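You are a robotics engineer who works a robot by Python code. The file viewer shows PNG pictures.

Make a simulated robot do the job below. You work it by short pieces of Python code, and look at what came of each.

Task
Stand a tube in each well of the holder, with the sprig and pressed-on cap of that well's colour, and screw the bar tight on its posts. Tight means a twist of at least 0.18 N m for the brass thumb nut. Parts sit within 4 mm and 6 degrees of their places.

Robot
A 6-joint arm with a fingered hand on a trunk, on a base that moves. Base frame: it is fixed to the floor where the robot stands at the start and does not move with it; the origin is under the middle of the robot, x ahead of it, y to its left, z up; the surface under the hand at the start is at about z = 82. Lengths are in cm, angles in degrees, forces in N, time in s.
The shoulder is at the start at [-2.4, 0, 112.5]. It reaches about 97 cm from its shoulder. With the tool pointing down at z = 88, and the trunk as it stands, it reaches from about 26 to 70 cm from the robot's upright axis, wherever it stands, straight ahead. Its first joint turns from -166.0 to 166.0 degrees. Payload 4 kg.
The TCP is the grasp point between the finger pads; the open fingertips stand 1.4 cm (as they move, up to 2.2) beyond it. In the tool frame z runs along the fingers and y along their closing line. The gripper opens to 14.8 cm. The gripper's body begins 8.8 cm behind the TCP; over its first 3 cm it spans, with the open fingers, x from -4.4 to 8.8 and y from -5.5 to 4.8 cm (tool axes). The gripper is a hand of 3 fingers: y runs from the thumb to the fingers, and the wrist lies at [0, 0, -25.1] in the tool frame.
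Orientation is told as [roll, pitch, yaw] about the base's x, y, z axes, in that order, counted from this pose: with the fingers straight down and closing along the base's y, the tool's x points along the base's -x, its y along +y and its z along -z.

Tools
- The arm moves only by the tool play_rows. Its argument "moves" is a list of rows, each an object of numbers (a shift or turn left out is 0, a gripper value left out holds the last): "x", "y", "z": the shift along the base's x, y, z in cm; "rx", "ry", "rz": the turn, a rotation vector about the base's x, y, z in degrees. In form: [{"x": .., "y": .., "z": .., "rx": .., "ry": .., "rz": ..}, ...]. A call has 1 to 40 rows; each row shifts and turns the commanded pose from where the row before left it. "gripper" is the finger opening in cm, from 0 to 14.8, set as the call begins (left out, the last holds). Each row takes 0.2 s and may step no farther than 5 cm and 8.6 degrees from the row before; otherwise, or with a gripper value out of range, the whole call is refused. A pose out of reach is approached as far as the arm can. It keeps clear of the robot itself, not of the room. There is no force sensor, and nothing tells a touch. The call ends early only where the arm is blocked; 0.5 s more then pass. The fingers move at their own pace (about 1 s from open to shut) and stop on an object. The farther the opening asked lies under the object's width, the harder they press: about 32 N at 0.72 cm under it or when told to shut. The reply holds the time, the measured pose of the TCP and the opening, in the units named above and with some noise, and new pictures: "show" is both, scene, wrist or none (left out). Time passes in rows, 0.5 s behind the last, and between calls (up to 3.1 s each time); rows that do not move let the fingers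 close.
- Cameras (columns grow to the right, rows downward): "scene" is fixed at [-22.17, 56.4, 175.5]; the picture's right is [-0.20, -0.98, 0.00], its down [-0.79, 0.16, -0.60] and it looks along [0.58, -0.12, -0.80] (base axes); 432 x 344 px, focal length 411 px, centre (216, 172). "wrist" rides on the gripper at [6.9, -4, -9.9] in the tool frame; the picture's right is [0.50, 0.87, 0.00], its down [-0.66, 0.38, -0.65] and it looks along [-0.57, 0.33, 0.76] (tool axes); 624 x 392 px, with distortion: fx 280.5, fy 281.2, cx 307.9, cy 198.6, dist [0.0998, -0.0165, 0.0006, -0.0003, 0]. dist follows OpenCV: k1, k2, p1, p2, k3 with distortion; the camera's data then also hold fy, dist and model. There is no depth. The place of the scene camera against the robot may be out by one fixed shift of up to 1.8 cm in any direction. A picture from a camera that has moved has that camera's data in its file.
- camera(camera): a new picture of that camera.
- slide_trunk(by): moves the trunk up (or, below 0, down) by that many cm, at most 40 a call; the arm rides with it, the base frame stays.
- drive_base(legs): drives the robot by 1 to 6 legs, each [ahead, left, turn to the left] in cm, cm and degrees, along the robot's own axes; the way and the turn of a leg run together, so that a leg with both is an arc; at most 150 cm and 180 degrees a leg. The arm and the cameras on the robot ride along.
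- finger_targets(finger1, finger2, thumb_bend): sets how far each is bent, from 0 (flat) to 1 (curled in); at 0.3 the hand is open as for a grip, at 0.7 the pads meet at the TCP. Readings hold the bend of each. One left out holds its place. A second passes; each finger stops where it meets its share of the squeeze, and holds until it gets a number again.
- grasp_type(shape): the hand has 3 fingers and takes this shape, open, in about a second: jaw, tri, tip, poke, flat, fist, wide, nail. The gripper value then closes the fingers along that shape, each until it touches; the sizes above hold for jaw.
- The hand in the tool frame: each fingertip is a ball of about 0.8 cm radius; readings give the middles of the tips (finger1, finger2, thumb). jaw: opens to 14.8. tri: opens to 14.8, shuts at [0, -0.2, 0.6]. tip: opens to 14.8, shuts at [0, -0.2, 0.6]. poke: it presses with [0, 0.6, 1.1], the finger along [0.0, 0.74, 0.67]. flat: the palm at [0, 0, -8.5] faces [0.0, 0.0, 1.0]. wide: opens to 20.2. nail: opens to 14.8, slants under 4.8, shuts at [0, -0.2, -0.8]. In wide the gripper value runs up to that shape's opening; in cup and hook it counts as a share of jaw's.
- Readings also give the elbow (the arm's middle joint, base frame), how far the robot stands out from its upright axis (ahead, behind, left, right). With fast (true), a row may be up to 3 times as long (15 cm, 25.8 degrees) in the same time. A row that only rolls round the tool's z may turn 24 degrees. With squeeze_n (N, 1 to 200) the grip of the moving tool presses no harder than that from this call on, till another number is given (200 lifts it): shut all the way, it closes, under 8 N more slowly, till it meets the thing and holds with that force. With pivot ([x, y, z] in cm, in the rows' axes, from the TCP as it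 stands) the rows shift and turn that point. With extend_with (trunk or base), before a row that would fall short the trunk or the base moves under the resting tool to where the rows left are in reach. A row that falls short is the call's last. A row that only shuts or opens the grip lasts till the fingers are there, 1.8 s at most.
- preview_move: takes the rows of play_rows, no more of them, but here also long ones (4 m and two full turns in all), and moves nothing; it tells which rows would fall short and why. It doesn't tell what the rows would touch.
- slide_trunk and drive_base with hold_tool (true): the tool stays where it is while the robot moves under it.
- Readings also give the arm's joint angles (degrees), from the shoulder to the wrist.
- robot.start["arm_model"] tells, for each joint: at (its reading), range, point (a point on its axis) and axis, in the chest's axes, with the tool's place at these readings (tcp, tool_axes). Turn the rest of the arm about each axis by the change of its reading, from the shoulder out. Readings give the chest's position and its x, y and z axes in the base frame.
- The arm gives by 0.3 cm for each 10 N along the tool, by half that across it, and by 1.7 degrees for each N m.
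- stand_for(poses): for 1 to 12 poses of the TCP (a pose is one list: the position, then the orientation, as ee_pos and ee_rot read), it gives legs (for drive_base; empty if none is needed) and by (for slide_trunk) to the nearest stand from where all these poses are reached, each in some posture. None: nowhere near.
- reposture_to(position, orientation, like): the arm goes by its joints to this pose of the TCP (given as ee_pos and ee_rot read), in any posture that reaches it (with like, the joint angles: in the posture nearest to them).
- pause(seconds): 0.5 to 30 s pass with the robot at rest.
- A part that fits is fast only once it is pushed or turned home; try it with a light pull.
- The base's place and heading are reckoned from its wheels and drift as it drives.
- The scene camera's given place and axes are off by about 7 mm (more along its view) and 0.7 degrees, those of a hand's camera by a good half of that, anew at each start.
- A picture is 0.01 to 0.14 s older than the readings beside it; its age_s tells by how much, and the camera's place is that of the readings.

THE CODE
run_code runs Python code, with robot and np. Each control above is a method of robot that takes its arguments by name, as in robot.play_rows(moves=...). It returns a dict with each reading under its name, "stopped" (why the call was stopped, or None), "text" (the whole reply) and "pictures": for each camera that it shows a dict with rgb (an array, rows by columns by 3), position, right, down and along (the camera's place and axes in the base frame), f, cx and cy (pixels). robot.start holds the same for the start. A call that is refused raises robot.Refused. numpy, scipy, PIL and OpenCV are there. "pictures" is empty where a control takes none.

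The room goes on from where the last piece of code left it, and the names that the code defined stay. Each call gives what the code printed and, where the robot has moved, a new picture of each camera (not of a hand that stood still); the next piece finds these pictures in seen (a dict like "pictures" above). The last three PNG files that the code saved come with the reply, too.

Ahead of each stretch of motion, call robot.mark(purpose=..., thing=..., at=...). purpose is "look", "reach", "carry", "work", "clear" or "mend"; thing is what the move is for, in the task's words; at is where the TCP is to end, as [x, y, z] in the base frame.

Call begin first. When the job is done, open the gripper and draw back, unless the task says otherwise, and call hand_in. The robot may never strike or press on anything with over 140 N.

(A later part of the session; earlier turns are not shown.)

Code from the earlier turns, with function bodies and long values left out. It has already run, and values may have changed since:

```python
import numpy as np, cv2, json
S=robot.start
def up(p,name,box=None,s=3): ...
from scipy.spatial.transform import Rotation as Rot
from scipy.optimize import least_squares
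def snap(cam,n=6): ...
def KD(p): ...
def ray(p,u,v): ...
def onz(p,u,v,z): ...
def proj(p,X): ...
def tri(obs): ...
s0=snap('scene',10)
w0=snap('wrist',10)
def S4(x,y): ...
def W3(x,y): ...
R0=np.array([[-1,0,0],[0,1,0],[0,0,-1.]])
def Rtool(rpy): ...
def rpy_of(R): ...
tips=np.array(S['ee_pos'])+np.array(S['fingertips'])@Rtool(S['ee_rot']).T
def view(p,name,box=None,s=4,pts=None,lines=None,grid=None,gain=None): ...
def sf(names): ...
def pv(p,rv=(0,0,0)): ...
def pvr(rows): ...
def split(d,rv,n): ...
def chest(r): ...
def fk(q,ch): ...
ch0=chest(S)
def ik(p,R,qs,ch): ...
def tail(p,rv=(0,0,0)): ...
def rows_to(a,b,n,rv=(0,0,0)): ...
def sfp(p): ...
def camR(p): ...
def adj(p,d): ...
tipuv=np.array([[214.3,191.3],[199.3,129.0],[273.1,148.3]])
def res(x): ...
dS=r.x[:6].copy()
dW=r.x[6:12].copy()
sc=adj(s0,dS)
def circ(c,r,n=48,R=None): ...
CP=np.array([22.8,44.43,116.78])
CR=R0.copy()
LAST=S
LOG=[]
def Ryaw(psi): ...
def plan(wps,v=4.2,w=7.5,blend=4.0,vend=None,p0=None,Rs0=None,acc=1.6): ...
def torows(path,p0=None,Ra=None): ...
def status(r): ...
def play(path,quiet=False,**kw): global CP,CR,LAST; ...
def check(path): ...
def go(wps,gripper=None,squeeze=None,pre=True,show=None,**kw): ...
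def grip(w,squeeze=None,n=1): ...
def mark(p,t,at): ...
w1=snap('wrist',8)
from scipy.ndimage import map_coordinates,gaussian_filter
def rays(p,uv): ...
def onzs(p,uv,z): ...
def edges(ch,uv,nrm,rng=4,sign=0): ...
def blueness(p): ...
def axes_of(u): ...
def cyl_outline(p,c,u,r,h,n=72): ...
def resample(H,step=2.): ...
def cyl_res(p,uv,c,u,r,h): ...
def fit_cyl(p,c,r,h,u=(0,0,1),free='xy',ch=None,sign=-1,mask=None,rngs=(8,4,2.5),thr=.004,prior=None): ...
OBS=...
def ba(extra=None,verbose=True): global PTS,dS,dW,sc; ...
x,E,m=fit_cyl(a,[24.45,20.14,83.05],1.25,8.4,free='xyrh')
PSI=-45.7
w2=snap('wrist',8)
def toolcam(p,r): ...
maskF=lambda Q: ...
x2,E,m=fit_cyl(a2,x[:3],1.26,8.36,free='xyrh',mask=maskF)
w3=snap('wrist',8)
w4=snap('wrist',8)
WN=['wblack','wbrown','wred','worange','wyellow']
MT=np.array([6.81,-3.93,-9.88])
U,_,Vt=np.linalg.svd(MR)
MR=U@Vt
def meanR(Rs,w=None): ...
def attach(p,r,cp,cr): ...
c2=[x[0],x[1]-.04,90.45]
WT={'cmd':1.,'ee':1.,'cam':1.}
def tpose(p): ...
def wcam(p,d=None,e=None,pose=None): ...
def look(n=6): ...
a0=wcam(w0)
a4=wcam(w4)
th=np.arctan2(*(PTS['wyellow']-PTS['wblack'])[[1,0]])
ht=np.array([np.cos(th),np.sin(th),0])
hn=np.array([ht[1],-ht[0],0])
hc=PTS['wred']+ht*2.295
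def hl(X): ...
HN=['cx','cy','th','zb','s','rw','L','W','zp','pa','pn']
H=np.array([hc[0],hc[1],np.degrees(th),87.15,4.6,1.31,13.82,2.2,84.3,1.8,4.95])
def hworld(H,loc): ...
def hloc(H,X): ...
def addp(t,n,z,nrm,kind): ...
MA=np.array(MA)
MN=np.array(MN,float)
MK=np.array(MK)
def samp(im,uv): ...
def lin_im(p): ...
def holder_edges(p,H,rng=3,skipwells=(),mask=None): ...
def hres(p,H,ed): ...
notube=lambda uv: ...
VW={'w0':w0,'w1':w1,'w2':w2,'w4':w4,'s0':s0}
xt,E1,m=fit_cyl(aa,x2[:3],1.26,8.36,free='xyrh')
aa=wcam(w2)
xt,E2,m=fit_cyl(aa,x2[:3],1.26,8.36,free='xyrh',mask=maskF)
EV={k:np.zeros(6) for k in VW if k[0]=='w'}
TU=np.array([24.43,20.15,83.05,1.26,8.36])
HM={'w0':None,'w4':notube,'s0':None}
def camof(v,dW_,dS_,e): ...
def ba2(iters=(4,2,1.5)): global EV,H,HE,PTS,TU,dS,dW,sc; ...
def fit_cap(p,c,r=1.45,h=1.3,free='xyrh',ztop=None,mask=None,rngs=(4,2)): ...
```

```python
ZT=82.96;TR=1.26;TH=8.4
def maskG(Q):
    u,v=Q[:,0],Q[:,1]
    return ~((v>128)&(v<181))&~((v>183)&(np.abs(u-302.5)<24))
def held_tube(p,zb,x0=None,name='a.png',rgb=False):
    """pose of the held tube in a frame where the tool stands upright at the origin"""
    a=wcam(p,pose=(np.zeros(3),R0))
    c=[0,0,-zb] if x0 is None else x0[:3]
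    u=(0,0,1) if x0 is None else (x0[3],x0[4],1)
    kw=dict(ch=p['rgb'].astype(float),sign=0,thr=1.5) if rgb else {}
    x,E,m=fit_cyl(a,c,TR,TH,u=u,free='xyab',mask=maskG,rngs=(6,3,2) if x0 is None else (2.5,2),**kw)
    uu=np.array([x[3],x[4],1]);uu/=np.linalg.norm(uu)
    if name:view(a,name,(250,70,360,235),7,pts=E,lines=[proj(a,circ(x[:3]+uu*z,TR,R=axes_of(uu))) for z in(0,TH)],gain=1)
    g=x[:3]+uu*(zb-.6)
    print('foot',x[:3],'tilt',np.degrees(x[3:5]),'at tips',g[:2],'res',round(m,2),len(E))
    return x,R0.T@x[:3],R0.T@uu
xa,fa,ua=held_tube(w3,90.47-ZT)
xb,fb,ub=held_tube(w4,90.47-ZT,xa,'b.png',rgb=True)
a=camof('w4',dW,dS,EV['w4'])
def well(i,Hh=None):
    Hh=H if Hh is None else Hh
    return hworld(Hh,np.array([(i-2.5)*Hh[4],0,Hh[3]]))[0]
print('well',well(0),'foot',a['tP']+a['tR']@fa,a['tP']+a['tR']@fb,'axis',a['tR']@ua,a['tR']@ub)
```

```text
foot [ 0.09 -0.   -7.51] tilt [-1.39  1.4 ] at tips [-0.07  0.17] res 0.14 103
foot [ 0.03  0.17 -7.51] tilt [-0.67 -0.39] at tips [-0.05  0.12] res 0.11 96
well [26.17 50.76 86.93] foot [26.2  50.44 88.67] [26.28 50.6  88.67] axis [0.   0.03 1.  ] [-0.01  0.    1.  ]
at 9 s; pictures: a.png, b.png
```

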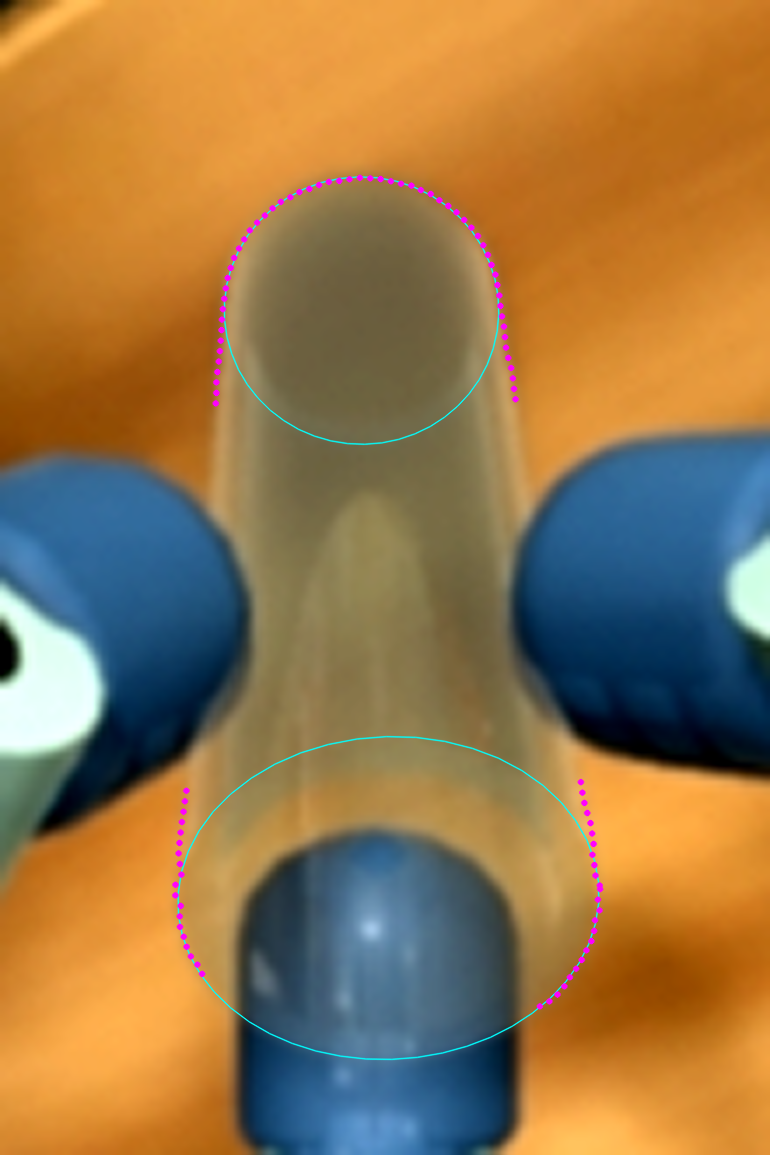

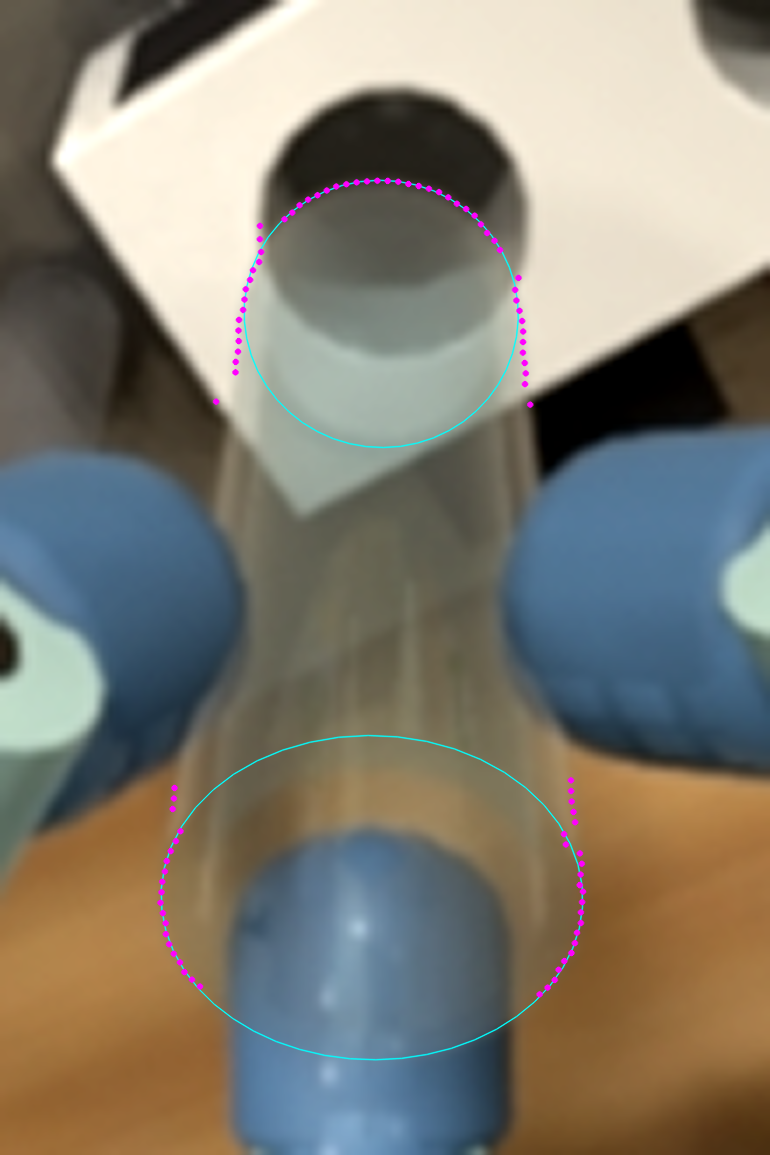

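```python
d=well(0)-(a['tP']+a['tR']@fb);print(d)
tgt=CP+[d[0],d[1],d[2]+.35]
r=go([(tgt,None)],v=1.0,acc=.6)
w5=look();a5=wcam(w5)
def reg(p,Hh,mask=None,skip=(),rngs=(5,2.5,1.5),sig=(.05,.05,.05,.1,.1,.1),show=None):
    """tool-pose correction that fits the holder model to this picture"""
    e=np.zeros(6)
    for rng in rngs:
        ed=holder_edges(wcam(p,None,e),Hh,rng,skip,mask)
        s=least_squares(lambda y:np.r_[hres(wcam(p,None,y),Hh,ed)/.6,y/np.array(sig)],e,loss='soft_l1',x_scale=.1);e=s.x
    a=wcam(p,None,e);print('reg',e,len(ed[0]),'res',np.round(np.median(np.abs(hres(a,Hh,ed))),2))
    if show:view(a,show,None,3,pts=ed[1],lines=[proj(a,circ(well(i,Hh),Hh[5])) for i in range(6) if (well(i,Hh)-a['position'])@a['along']>5])
    return a
a5=reg(w5,H,notube,(0,))
xc,fc,uc=held_tube(w5,90.47-ZT,xb,'b.png',rgb=True)
print('well',well(0),'foot',a5['tP']+a5['tR']@fc,a5['tR']@uc)
view(a5,'a.png',(260,60,350,160),10,lines=[proj(a5,circ(well(0),H[5]))])
```

```text
[-0.11  0.16 -1.74]
t 10.2 ee [25.97 50.76 94.83] [0.3, 0.1, -45.8] err [-0.1   0.03  0.02] [ 0.28 -0.15 -0.1 ] w 1.93 stop None
reg [ 0.05 -0.02  0.02  0.    0.01 -0.08] 146 res 0.34
foot [-0.11 -0.   -7.51] tilt [0.48 0.94] at tips [-0.06  0.11] res 0.19 97
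well [26.17 50.76 86.93] foot [25.98 50.85 87.37] [0.02 0.   1.  ]
at 10 s; pictures: scene, wrist, b.png, a.png
```

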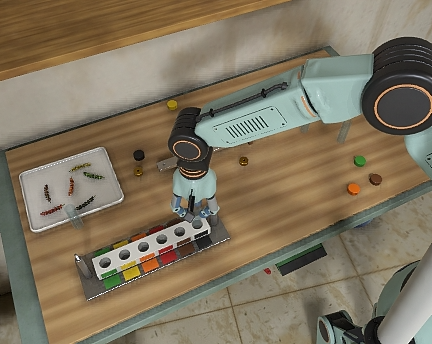

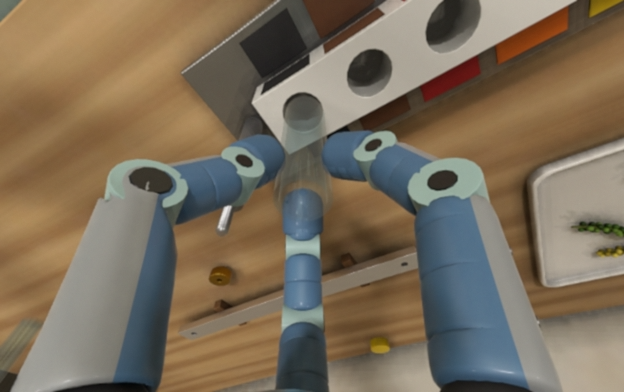

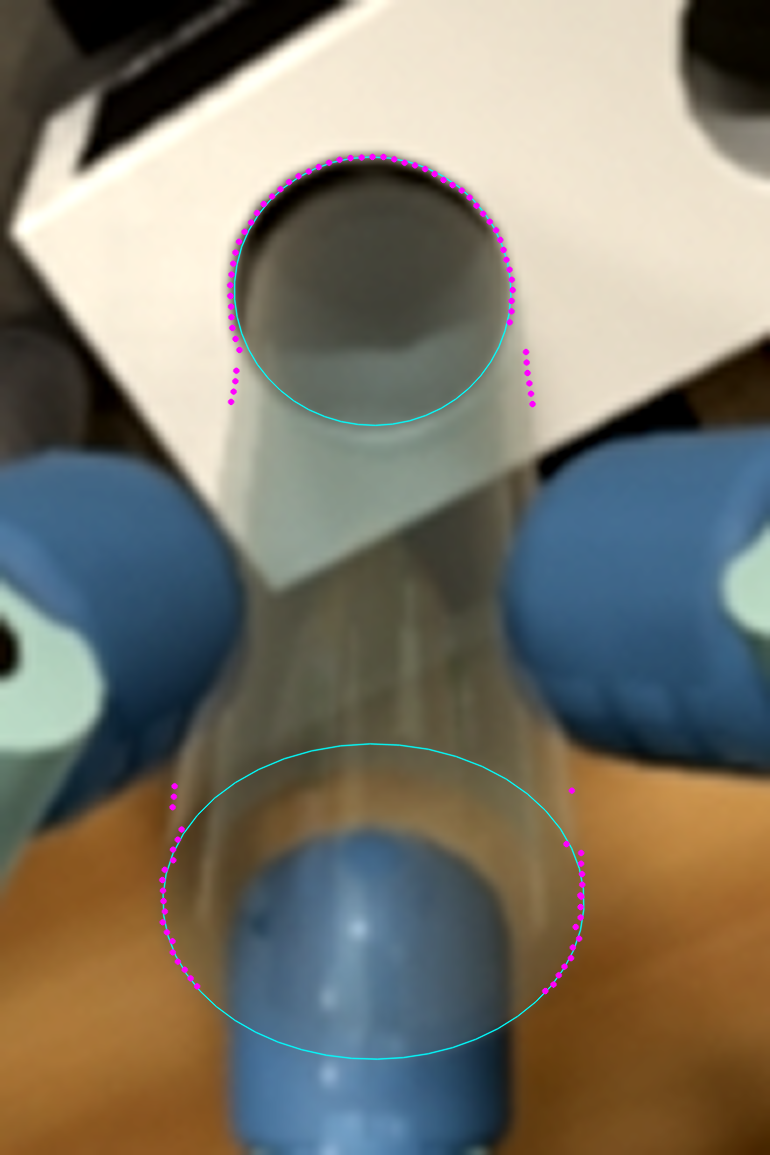

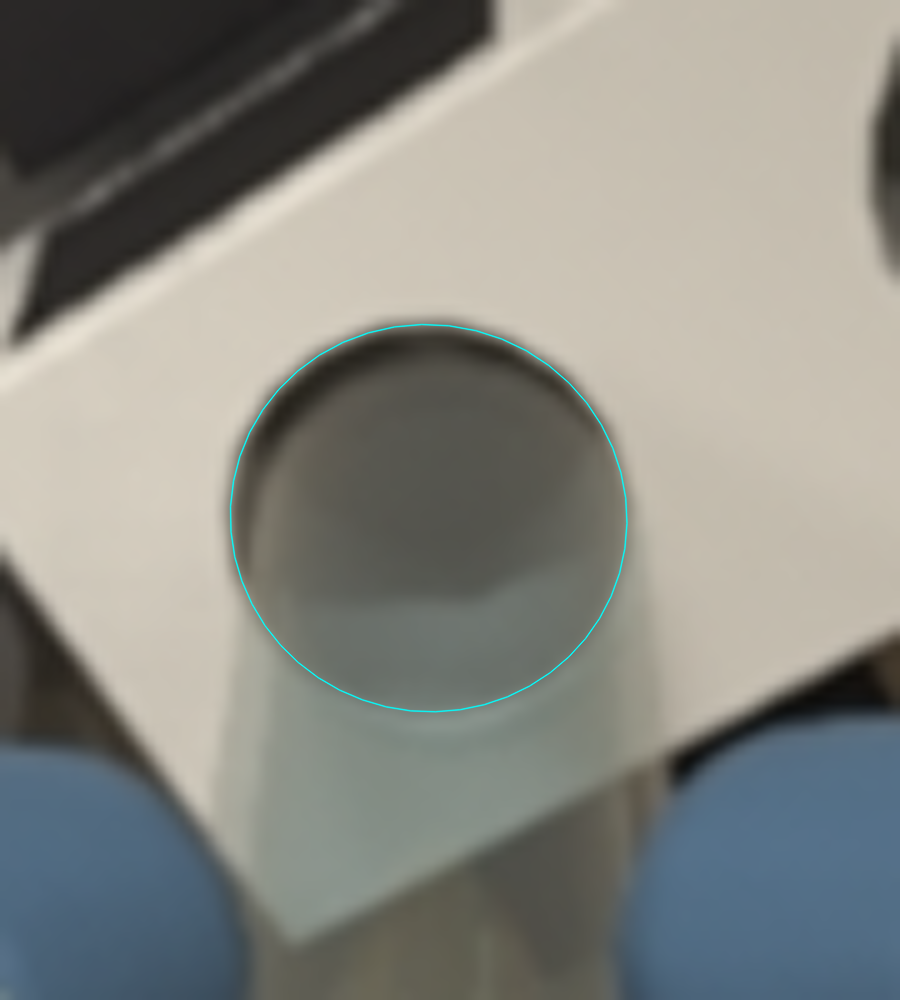

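```python
foot=a5['tP']+a5['tR']@fb;d=well(0)-foot;print(foot,d)
p1=CP+[d[0],d[1],-.1];p2=p1.copy();p2[2]=CP[2]+(84.25-foot[2])
r=play([(p1,CR)]+plan([(p2,None)],p0=p1,v=.9,acc=.25,vend=.4))
w6=look();a6=reg(w6,H,notube,(0,))
print(LAST['fingertips'])
fw=a6['tP']+a6['tR']@fb;uw=a6['tR']@ub
view(a6,'a.png',(220,60,400,250),7,lines=[proj(a6,circ(well(0),H[5])),proj(a6,circ(fw+uw*TH,TR,R=axes_of(uw)))],gain=1)
```

```text
[26.2  50.86 87.37] [-0.03 -0.1  -0.44]
t 12.1 ee [25.95 50.64 91.8 ] [0.3, 0.0, -45.8] err [-0.09  0.01  0.1 ] [ 0.21 -0.21 -0.1 ] w 1.87 stop None
reg [-0.02  0.   -0.01 -0.04  0.07 -0.18] 134 res 0.42
[[1.54, 1.03, 0.59], [-1.45, 0.8, 0.66], [-0.04, -1.69, 0.59]]
at 12 s; pictures: scene, wrist, a.png
```

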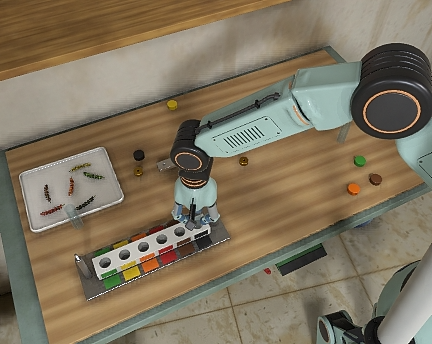

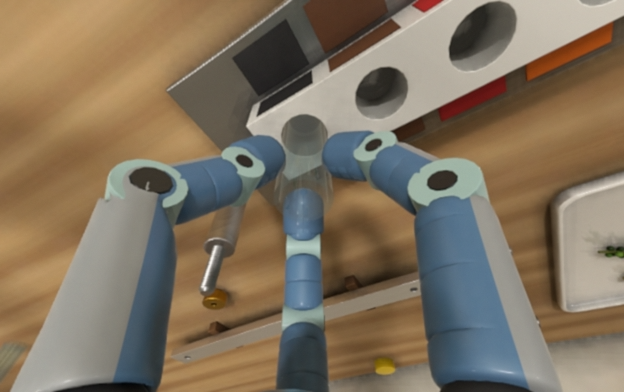

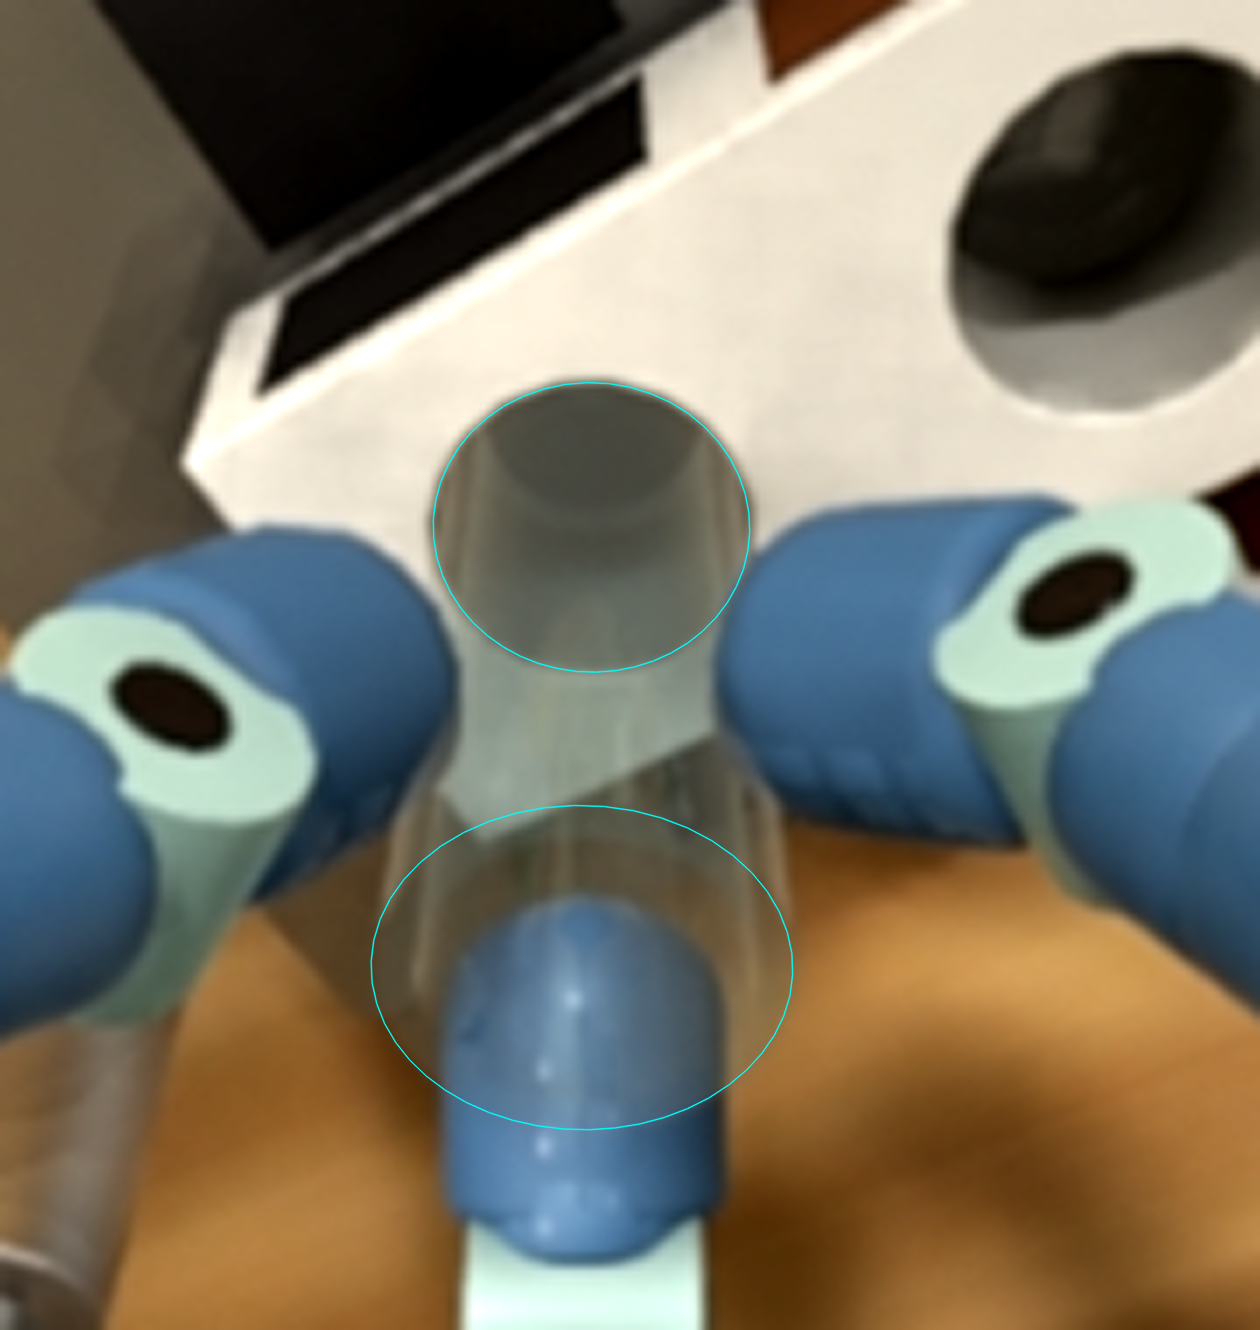

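```python
mark('clear','tube in the black well',[26,50.6,98])
grip(3.8)
w7=look()
Rl=Rot.from_rotvec(np.radians(40)*np.array([np.sin(np.radians(-5)),-np.cos(np.radians(-5)),0])).as_matrix()@Ryaw(-35)
print(Rl[:,2],ik(np.array([39,28,112]),Rl,LAST['joint angles'],ch0))
mark('look','the shelf over the tubes',[39,28,112])
r=go([(CP+[0,0,6.5],None),((39,28,112),Rl)],gripper=4.6,blend=2.0)
w8=look();a8=wcam(w8)
view(a8,'a.png',None,3,grid=20)
view(w7,'b.png',(220,60,400,250),6,gain=1)
```

```text
t 13.2 ee [25.94 50.64 91.79] [0.3, 0.1, -45.8] err [-0.1   0.01  0.09] [ 0.28 -0.15 -0.1 ] w 3.78 stop None
[ 0.64 -0.06 -0.77] (array([-52.39,   3.35,   0.  , 119.01, -60.23,  45.32,  37.57]), np.float64(1.0800249583553523e-12))
would fall short: row 8, 9, 10, 11 (row 8: the arm would meet the robot's body; short by 4.0 cm and 6.0 degrees; another posture of the arm reaches the last pose; with extend_with the robot looks for a place from which the rows are in reach)
Traceback (most recent call last):
  File "code24", line 7, in <module>
    r=go([(CP+[0,0,6.5],None),((39,28,112),Rl)],gripper=4.6,blend=2.0)
  File "code12", line 53, in go
    if not t.startswith('every row'): print(t); raise RuntimeError('preview')
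                                                ^^^^^^^^^^^^^^^^^^^^^^^^^^^^^
RuntimeError: preview
at 13 s; pictures: scene, wrist
```

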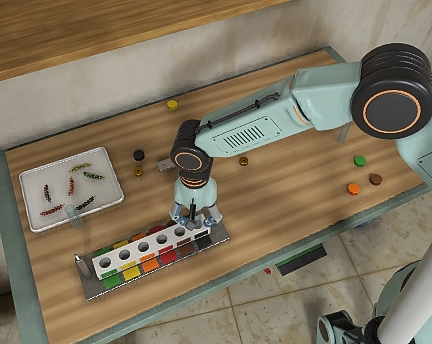

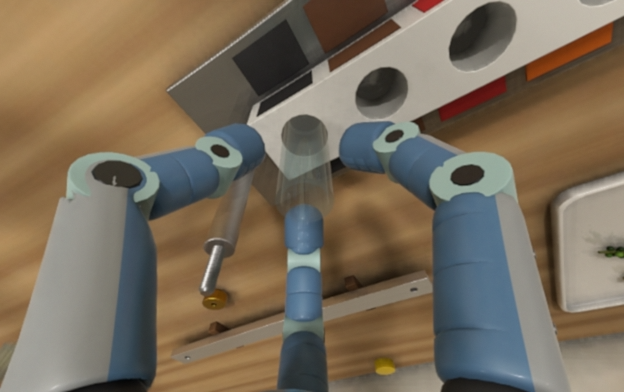

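```python
nn=np.array([np.cos(np.radians(H[2]-90)),np.sin(np.radians(H[2]-90))]);tt=np.array([-nn[1],nn[0]])
for uv in((0,80.7),(100,54),(200,26),(285,1.5)):
    o,d=ray(sc,*uv);print(uv,'slope',d[2]/(d[:2]@nn),o[:2]@nn,o[2])
for uv in((8,150.5),(150,106.5),(324,48.5)): print('back edge',onz(sc,*uv,ZT)[:2]@nn)
for uv in((72,343),(250,264),(431,179.5)): print('front wood edge',onz(sc,*uv,ZT)[:2]@nn)
for uv in((100,343),(250,270),(431,185)): print('front edge',onz(sc,*uv,ZT)[:2]@nn)
def armpts(q,ch):
    p,R,pts=fk(q,ch);e,f,w=pts[3],pts[4],pts[5]
    return np.array([e,f]+[f+(w-f)*k/5 for k in range(1,6)])
def ray_clear(q,ch):
    A=armpts(q,ch);n=A[:,:2]@nn
    return ((175.3-.76*(n+7.5)-A[:,2])/np.hypot(1,.76)-6.5).min()
for P in[(44,22,110),(46,20,110),(48,16,110)]:
    q=ik(np.array(P),Rl,LAST['joint angles'],ch0)[0]
    print(P,q,ray_clear(q,ch0),check(plan([(CP+[0,0,6.5],None),(P,Rl)],blend=2)))
```

```text
(0, 80.7) slope -0.7440366102351045 -7.483355869651398 174.92219552250612
(100, 54) slope -0.7469085142520719 -7.483355869651398 174.92219552250612
(200, 26) slope -0.7457221434624972 -7.483355869651398 174.92219552250612
(285, 1.5) slope -0.7420232362655202 -7.483355869651398 174.92219552250612
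back edge 84.7898780315047
back edge 84.13994623616428
back edge 85.06465711735304
front wood edge 25.214531635856535
front wood edge 24.586943575851183
front wood edge 24.830305376459375
front edge 22.65441362656335
front edge 23.261553054867772
front edge 23.42472689156176
(44, 22, 110) [-40.05   3.29   0.   121.53 -63.94  35.09  33.48] 3.0317753586917977 every row is in reach
(46, 20, 110) [-35.68   3.57   0.   120.71 -63.27  32.11  29.7 ] 2.6344945878579598 every row is in reach
(48, 16, 110) [-28.72   2.72   0.   121.22 -62.    27.14  23.75] 2.491988489044834 every row is in reach
at 13 s; pictures: scene, wrist
```

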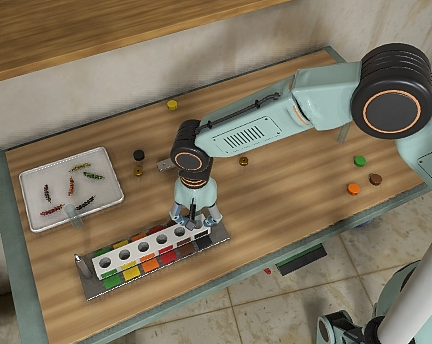

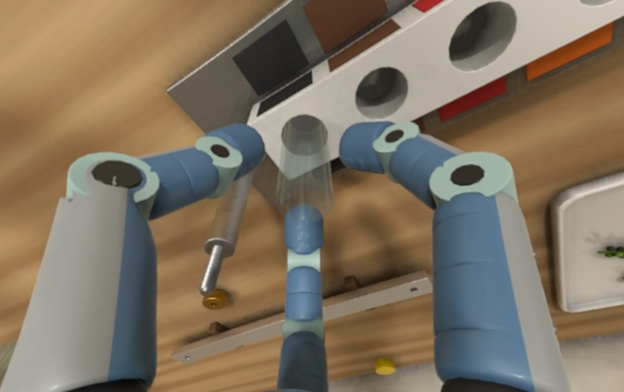

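```python
mark('look','the shelf over the tubes',[45,21,110])
r=go([(CP+[0,0,7.5],None),((45,21,110),Rl)],gripper=4.6,blend=2.0)
w8=look();a8=wcam(w8);s8=snap('scene',6)
view(a8,'a.png',None,3,grid=20)
view(s8,'b.png',(150,180,250,270),10)
```

```text
t 16.2 ee [ 44.81  20.96 110.05] [22.9, -33.8, -42.2] err [-0.19 -0.04  0.05] [ 0.1  -0.06 -0.12] w 4.49 stop None
at 16 s; pictures: scene, wrist, a.png, b.png
```

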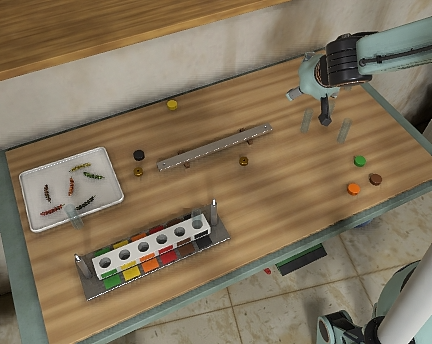

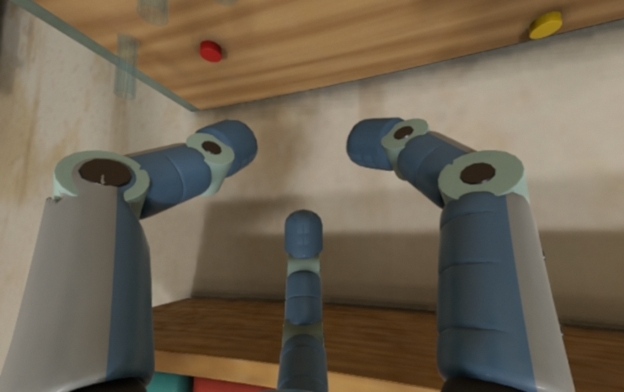

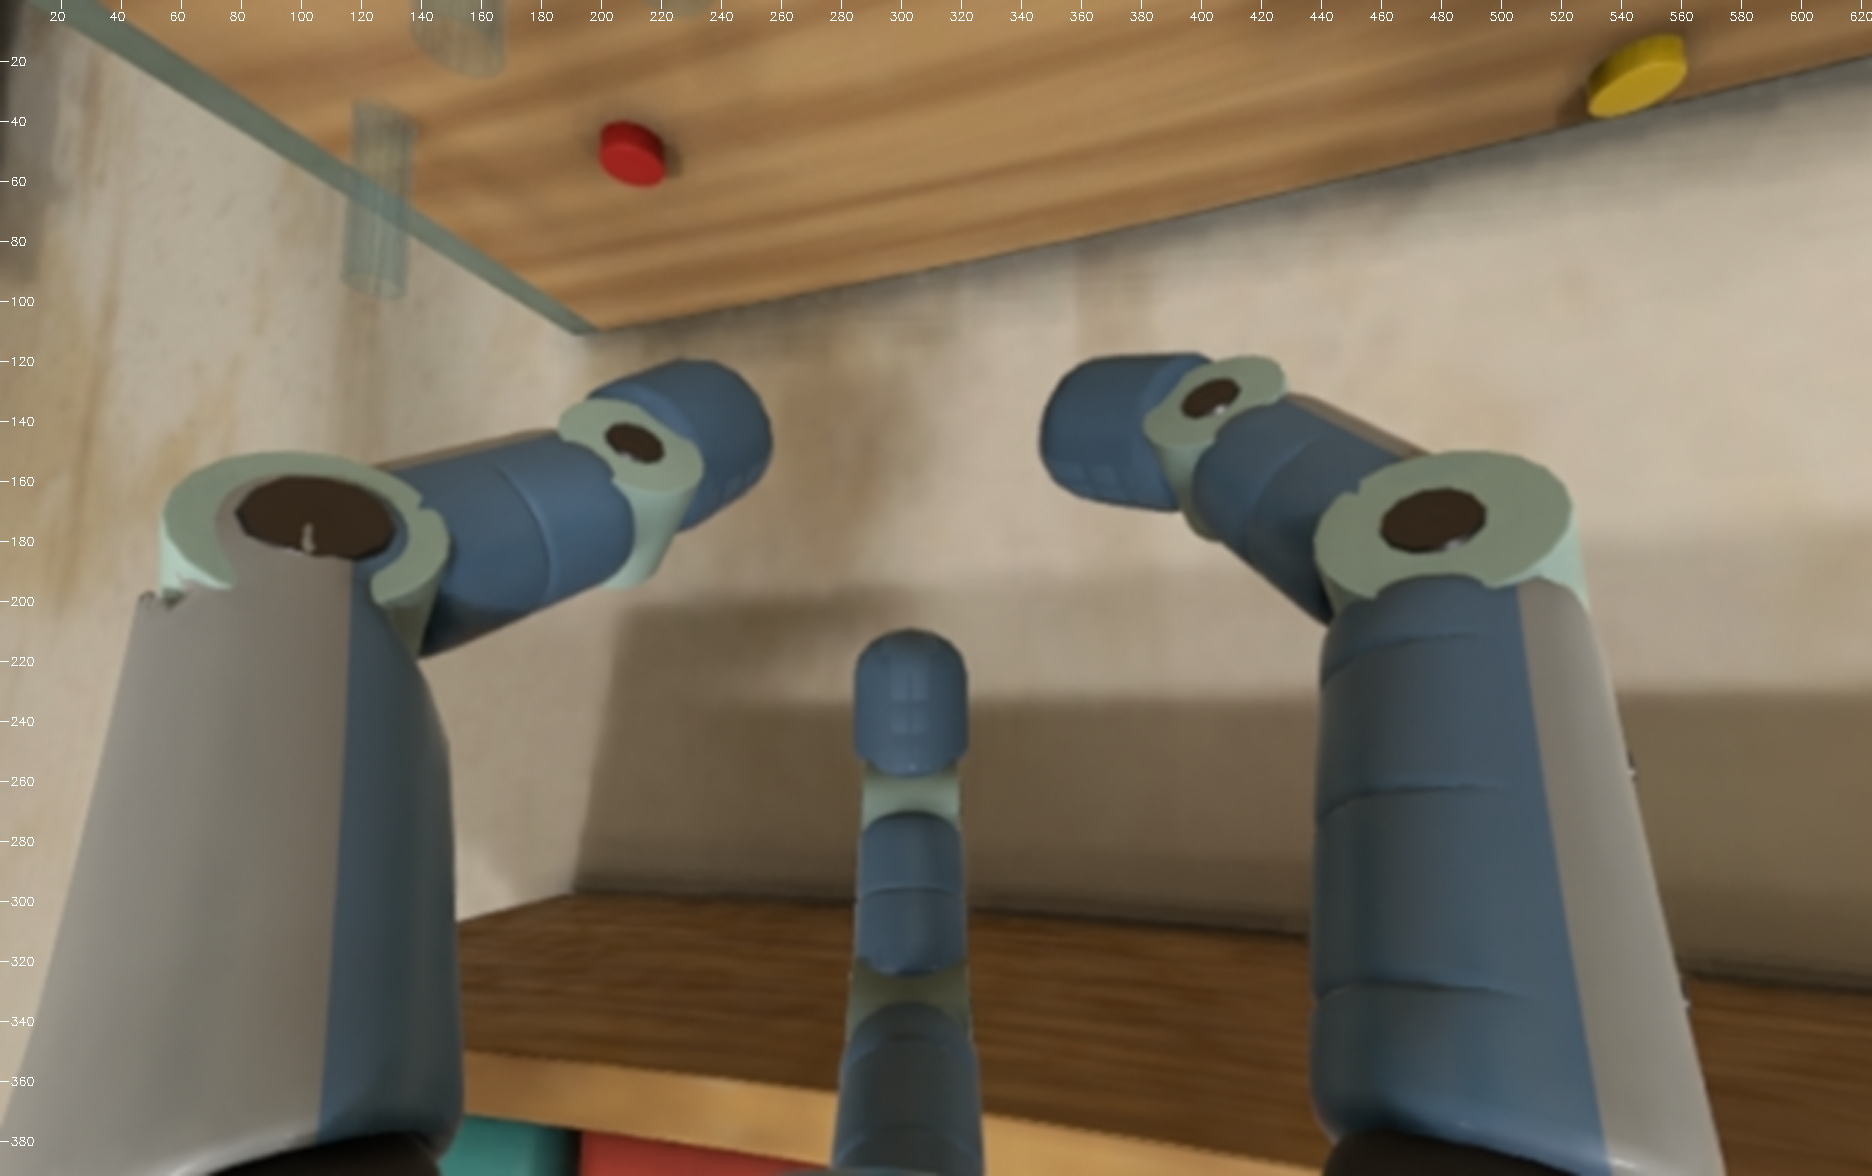

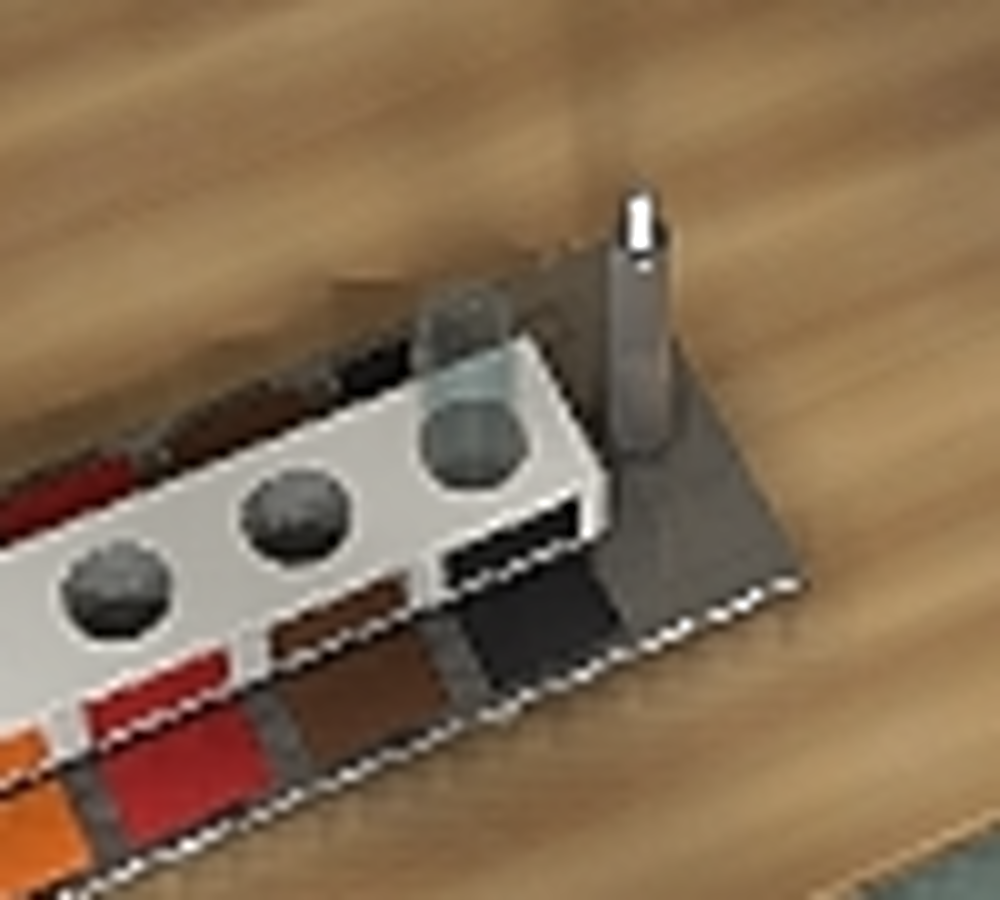

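```python
for uv in((160,350.5),(220,357),(275,363.5),(335,372),(430,386)):
    o,d=ray(a8,*uv);n0=o[:2]@nn;dn=d[:2]@nn
    t=(174.92-.745*(n0+7.48)-o[2])/(d[2]+.745*dn);X=o+t*d;print('front lower edge n,t,z',X[:2]@nn,X[:2]@tt,X[2])
zs=X[2]
for uv in((191,297.5),(260,300),(430,311.5),(620,331),(153,306.5)):
    X=onz(a8,*uv,zs);print('back',X[:2]@nn,X[:2]@tt)
for uv in((199,110),(400,70),(600,23)):print('table back',onz(a8,*uv,ZT)[:2]@nn)
for k,v in PTS.items():print(k,v[:2]@nn,v[:2]@tt)
TB={k:onz(sc,*uv,ZT) for k,uv in {'t1':(304,129.3),'t2':(324.5,121.7),'t3':(340.5,139.5),'t4':(347.5,87.2),'t5':(316,216.7),'t6':(78.3,225.3)}.items()}
for k,v in TB.items():print(k,v,v[:2]@nn,v[:2]@tt)
print('holder',H[:2]@nn,H[:2]@tt)
```

```text
front lower edge n,t,z 62.43937320317691 -11.16988152816776 122.83006696363317
front lower edge n,t,z 62.430577979246245 -4.064218825758532 122.83661940546153
front lower edge n,t,z 62.45374526186307 1.6555063798332643 122.81935977991199
front lower edge n,t,z 62.46350871641385 7.116035959264264 122.81208600627166
front lower edge n,t,z 62.57805479872574 14.237562422813305 122.7267491749493
back 87.10475214669027 -29.16811863623784
back 87.61105478858755 -13.752508166740812
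back 88.10642283442486 15.854068376487408
back 87.49561488761881 36.476200448904294
back 78.77880342312552 -29.806936543012984
table back 85.24423454648864
table back 85.31523255885784
table back 85.24492014448374
barhole 59.69948871217899 42.98481576846171
barhole2 59.759122998397324 10.95150399824085
bcap 31.14125719836564 -7.368338864354731
gcap 38.04912443910722 -7.286153615160767
kcap 66.74035435633743 47.76032377131276
nut1 61.04936993469862 49.98622241428194
nut2 52.02212521251199 22.230376452280154
ocap 31.156985352907682 0.05713239380635776
rcap 69.4771223543883 -12.754129970614635
ycap 81.45144654144707 31.767984479780242
t1 [53.86 13.27 82.96] 55.464487826186506 -0.35186484638833054
t2 [55.62  6.08 82.96] 55.41645799327573 -7.747211990793578
t3 [47.93  3.97 82.96] 47.438447195891655 -7.913777083386403
t4 [68.78 -6.81 82.96] 65.00716637446527 -23.47942697350729
t5 [24.47 20.06 82.96] 28.640424722747635 13.44098730535181
t6 [33.83 79.83 82.96] 52.381602447527115 69.08794791555536
holder 37.8182304768498 54.303124690246264
at 16 s; pictures: none, as the robot has not moved
```

```python
def shelf_clear(q,ch,T=None):
    p,R,pts=fk(q,ch);e,f,w=pts[3],pts[4],pts[5]
    A=np.array([e,f]+[f+(w-f)*k/8 for k in range(1,9)]);rad=np.r_[6,5.5,np.linspace(5,4.2,8)]
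    n=A[:,:2]@nn+(0 if T is None else T)
    dn=np.maximum(62.4-n,0);dz=np.maximum(122.8-A[:,2],0)
    return (np.hypot(dn,dz)-rad).min()
def arm_check(path,ch=None,q=None,step=1):
    ch=chest(LAST) if ch is None else ch;q=np.array(LAST['joint angles']) if q is None else q
    Q=[];cl=[]
    for p,R in path[::step]+path[-1:]:
        q,e=ik(p,R,q,ch)
        if e>.05:return dict(ok=False,why='ik',at=p)
        Q.append(q);cl.append(shelf_clear(q,ch))
    Q=np.array(Q)
    return dict(ok=True,shelf=min(cl),qmin=Q.min(0),qmax=Q.max(0),qend=q,dq=np.abs(np.diff(Q,axis=0)).max() if len(Q)>1 else 0)
def go(wps,gripper=None,squeeze=None,minshelf=1.2,pre=None,post=None,**kw):
    path=(pre or [])+plan(wps,**({**kw,'p0':pre[-1][0],'Rs0':pre[-1][1]} if pre else kw))+(post or [])
    assert len(path)<=40,len(path)
    t=check(path)
    if not t.startswith('every row'): print(t); raise RuntimeError('preview')
    c=arm_check(path)
    if not c['ok'] or c['shelf']<minshelf: print(c); raise RuntimeError('arm')
    k={}
    if gripper is not None:k['gripper']=gripper
    if squeeze is not None:k['squeeze_n']=squeeze
    return play(path,**k)
GOFF=R0.T@np.array([-.055,.115,0])
RT=Ryaw(PSI)
def tube_measure(guess,name='a.png',mask=None):
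    p=look();a=wcam(p)
    x,E,m=fit_cyl(a,[guess[0],guess[1],ZT],TR,TH,free='xy',mask=mask,rngs=(10,5,2.5))
    print('tube',x[:2],'moved',x[:2]-guess[:2],'res',round(m,2),len(E))
    view(a,name,(230,30,390,230),5,pts=E,lines=[proj(a,circ(x[:3]+[0,0,z],TR)) for z in(0,TH)],gain=1)
    return x[:3],m,a
def tube_grasp(c,R,a,zg=90.45):
    t=np.array([c[0],c[1],zg])-R@GOFF
    t[:2]-=.5*(a['tP']-CP)[:2]
    go([(t,R)],v=2.5,acc=1.0)
    r=grip(0,squeeze=10);print(r['fingertips'])
    return tpose(look(1))[0][2]-ZT
mark('reach','tube for the brown well',[53.86,13.27,90.45])
g=TB['t1'];r=go([((g[0]-1,g[1]+1,98.5),RT),((g[0],g[1],95),RT)],blend=2)
c,m,a=tube_measure(g)
```

```text
t 18.4 ee [53.98 13.18 95.12] [0.0, 0.0, -45.6] err [ 0.12 -0.09  0.12] [0.  0.  0.1] w 4.49 stop None
tube [53.6  13.45] moved [-0.26  0.19] res 0.19 158
at 18 s; pictures: scene, wrist, a.png
```

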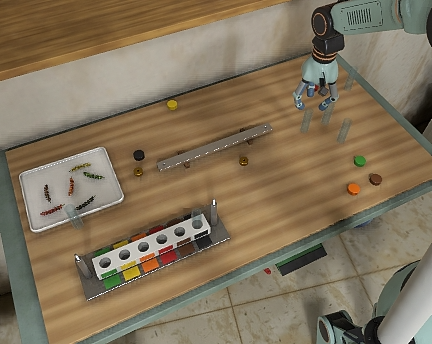

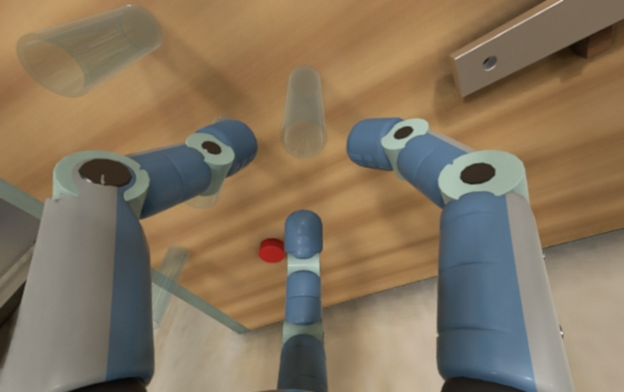

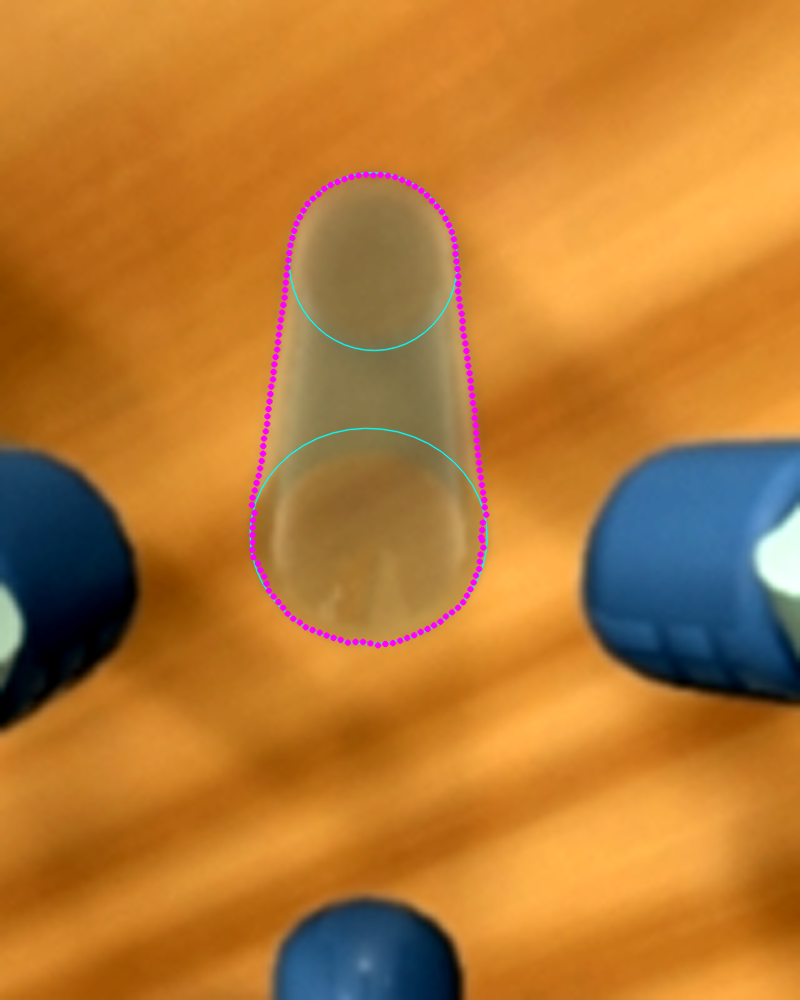

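```python
n3=np.r_[nn,0];t3=np.r_[tt,0];Z=np.array([0,0,1.])
def withz(p,z): return np.array([p[0],p[1],z])
def tube_carry(i,zb,R=None,side=1,first=None):
    R=CR if R is None else R
    w=well(i);mark('carry','tube into the %s well'%COL[i],withz(w,91.75))
    h=withz(w,H[3]+1.6+zb)-R@GOFF
    wps=(first or [(CP+[0,0,4],None)])+[(withz(w+side*7*n3-4*t3,98.3),R),(h+[0,0,1.2],None),(h,None)]
    go(wps,blend=[2]*(len(wps)-3)+[5,1.2])
def tube_align(i,zb):
    p=look();a=reg(p,H,notube,[k for k in range(6) if k in FILLED or k==i])
    x,f,u=held_tube(p,zb,np.r_[R0@GOFF+[0,0,-zb],0,0],'b.png',rgb=True)
    foot=a['tP']+a['tR']@f;d=well(i)-foot;print('d',d,'axis',a['tR']@u)
    view(a,'a.png',(200,30,420,230),5,lines=[proj(a,circ(well(i),H[5]))])
    VIEWS.append(p)
    return d,foot
def tube_insert(d,foot):
    p1=CP+[d[0],d[1],d[2]+.6];p2=p1.copy();p2[2]=CP[2]+(84.25-foot[2])
    pre=plan([(p1,None)],v=1,acc=.6)
    play(pre+plan([(p2,None)],p0=p1,v=1.0,acc=.25,vend=.4))
COL=['black','brown','red','orange','yellow','green'];FILLED=[0];VIEWS=[w5,w6,w7]
zb=tube_grasp(c,RT,a);print(zb)
tube_carry(1,zb);d,foot=tube_align(1,zb)
```

```text
t 19.6 ee [53.48 13.38 90.47] [0.0, 0.0, -45.6] err [-0.04  0.03  0.02] [0.  0.  0.1] w 4.49 stop None
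t 21.3 ee [53.49 13.38 90.48] [0.0, 0.0, -45.6] err [-0.03  0.03  0.03] [0.  0.  0.1] w 1.9 stop None
[[1.51, 0.91, 0.62], [-1.72, 0.99, 0.61], [0.02, -1.54, 0.58]]
7.520115299576318
t 25.2 ee [24.99 54.89 96.  ] [0.0, -0.1, -45.6] err [-0.   -0.21 -0.05] [-0.07 -0.07  0.1 ] w 1.91 stop None
reg [0.01 0.07 0.05 0.02 0.05 0.03] 172 res 0.28
foot [ 0.09  0.26 -7.52] tilt [-2.33 -1.46] at tips [-0.19  0.08] res 0.19 81
d [-0.22  0.08 -1.65] axis [-0.05  0.01  1.  ]
at 25 s; pictures: scene, wrist, b.png, a.png
```

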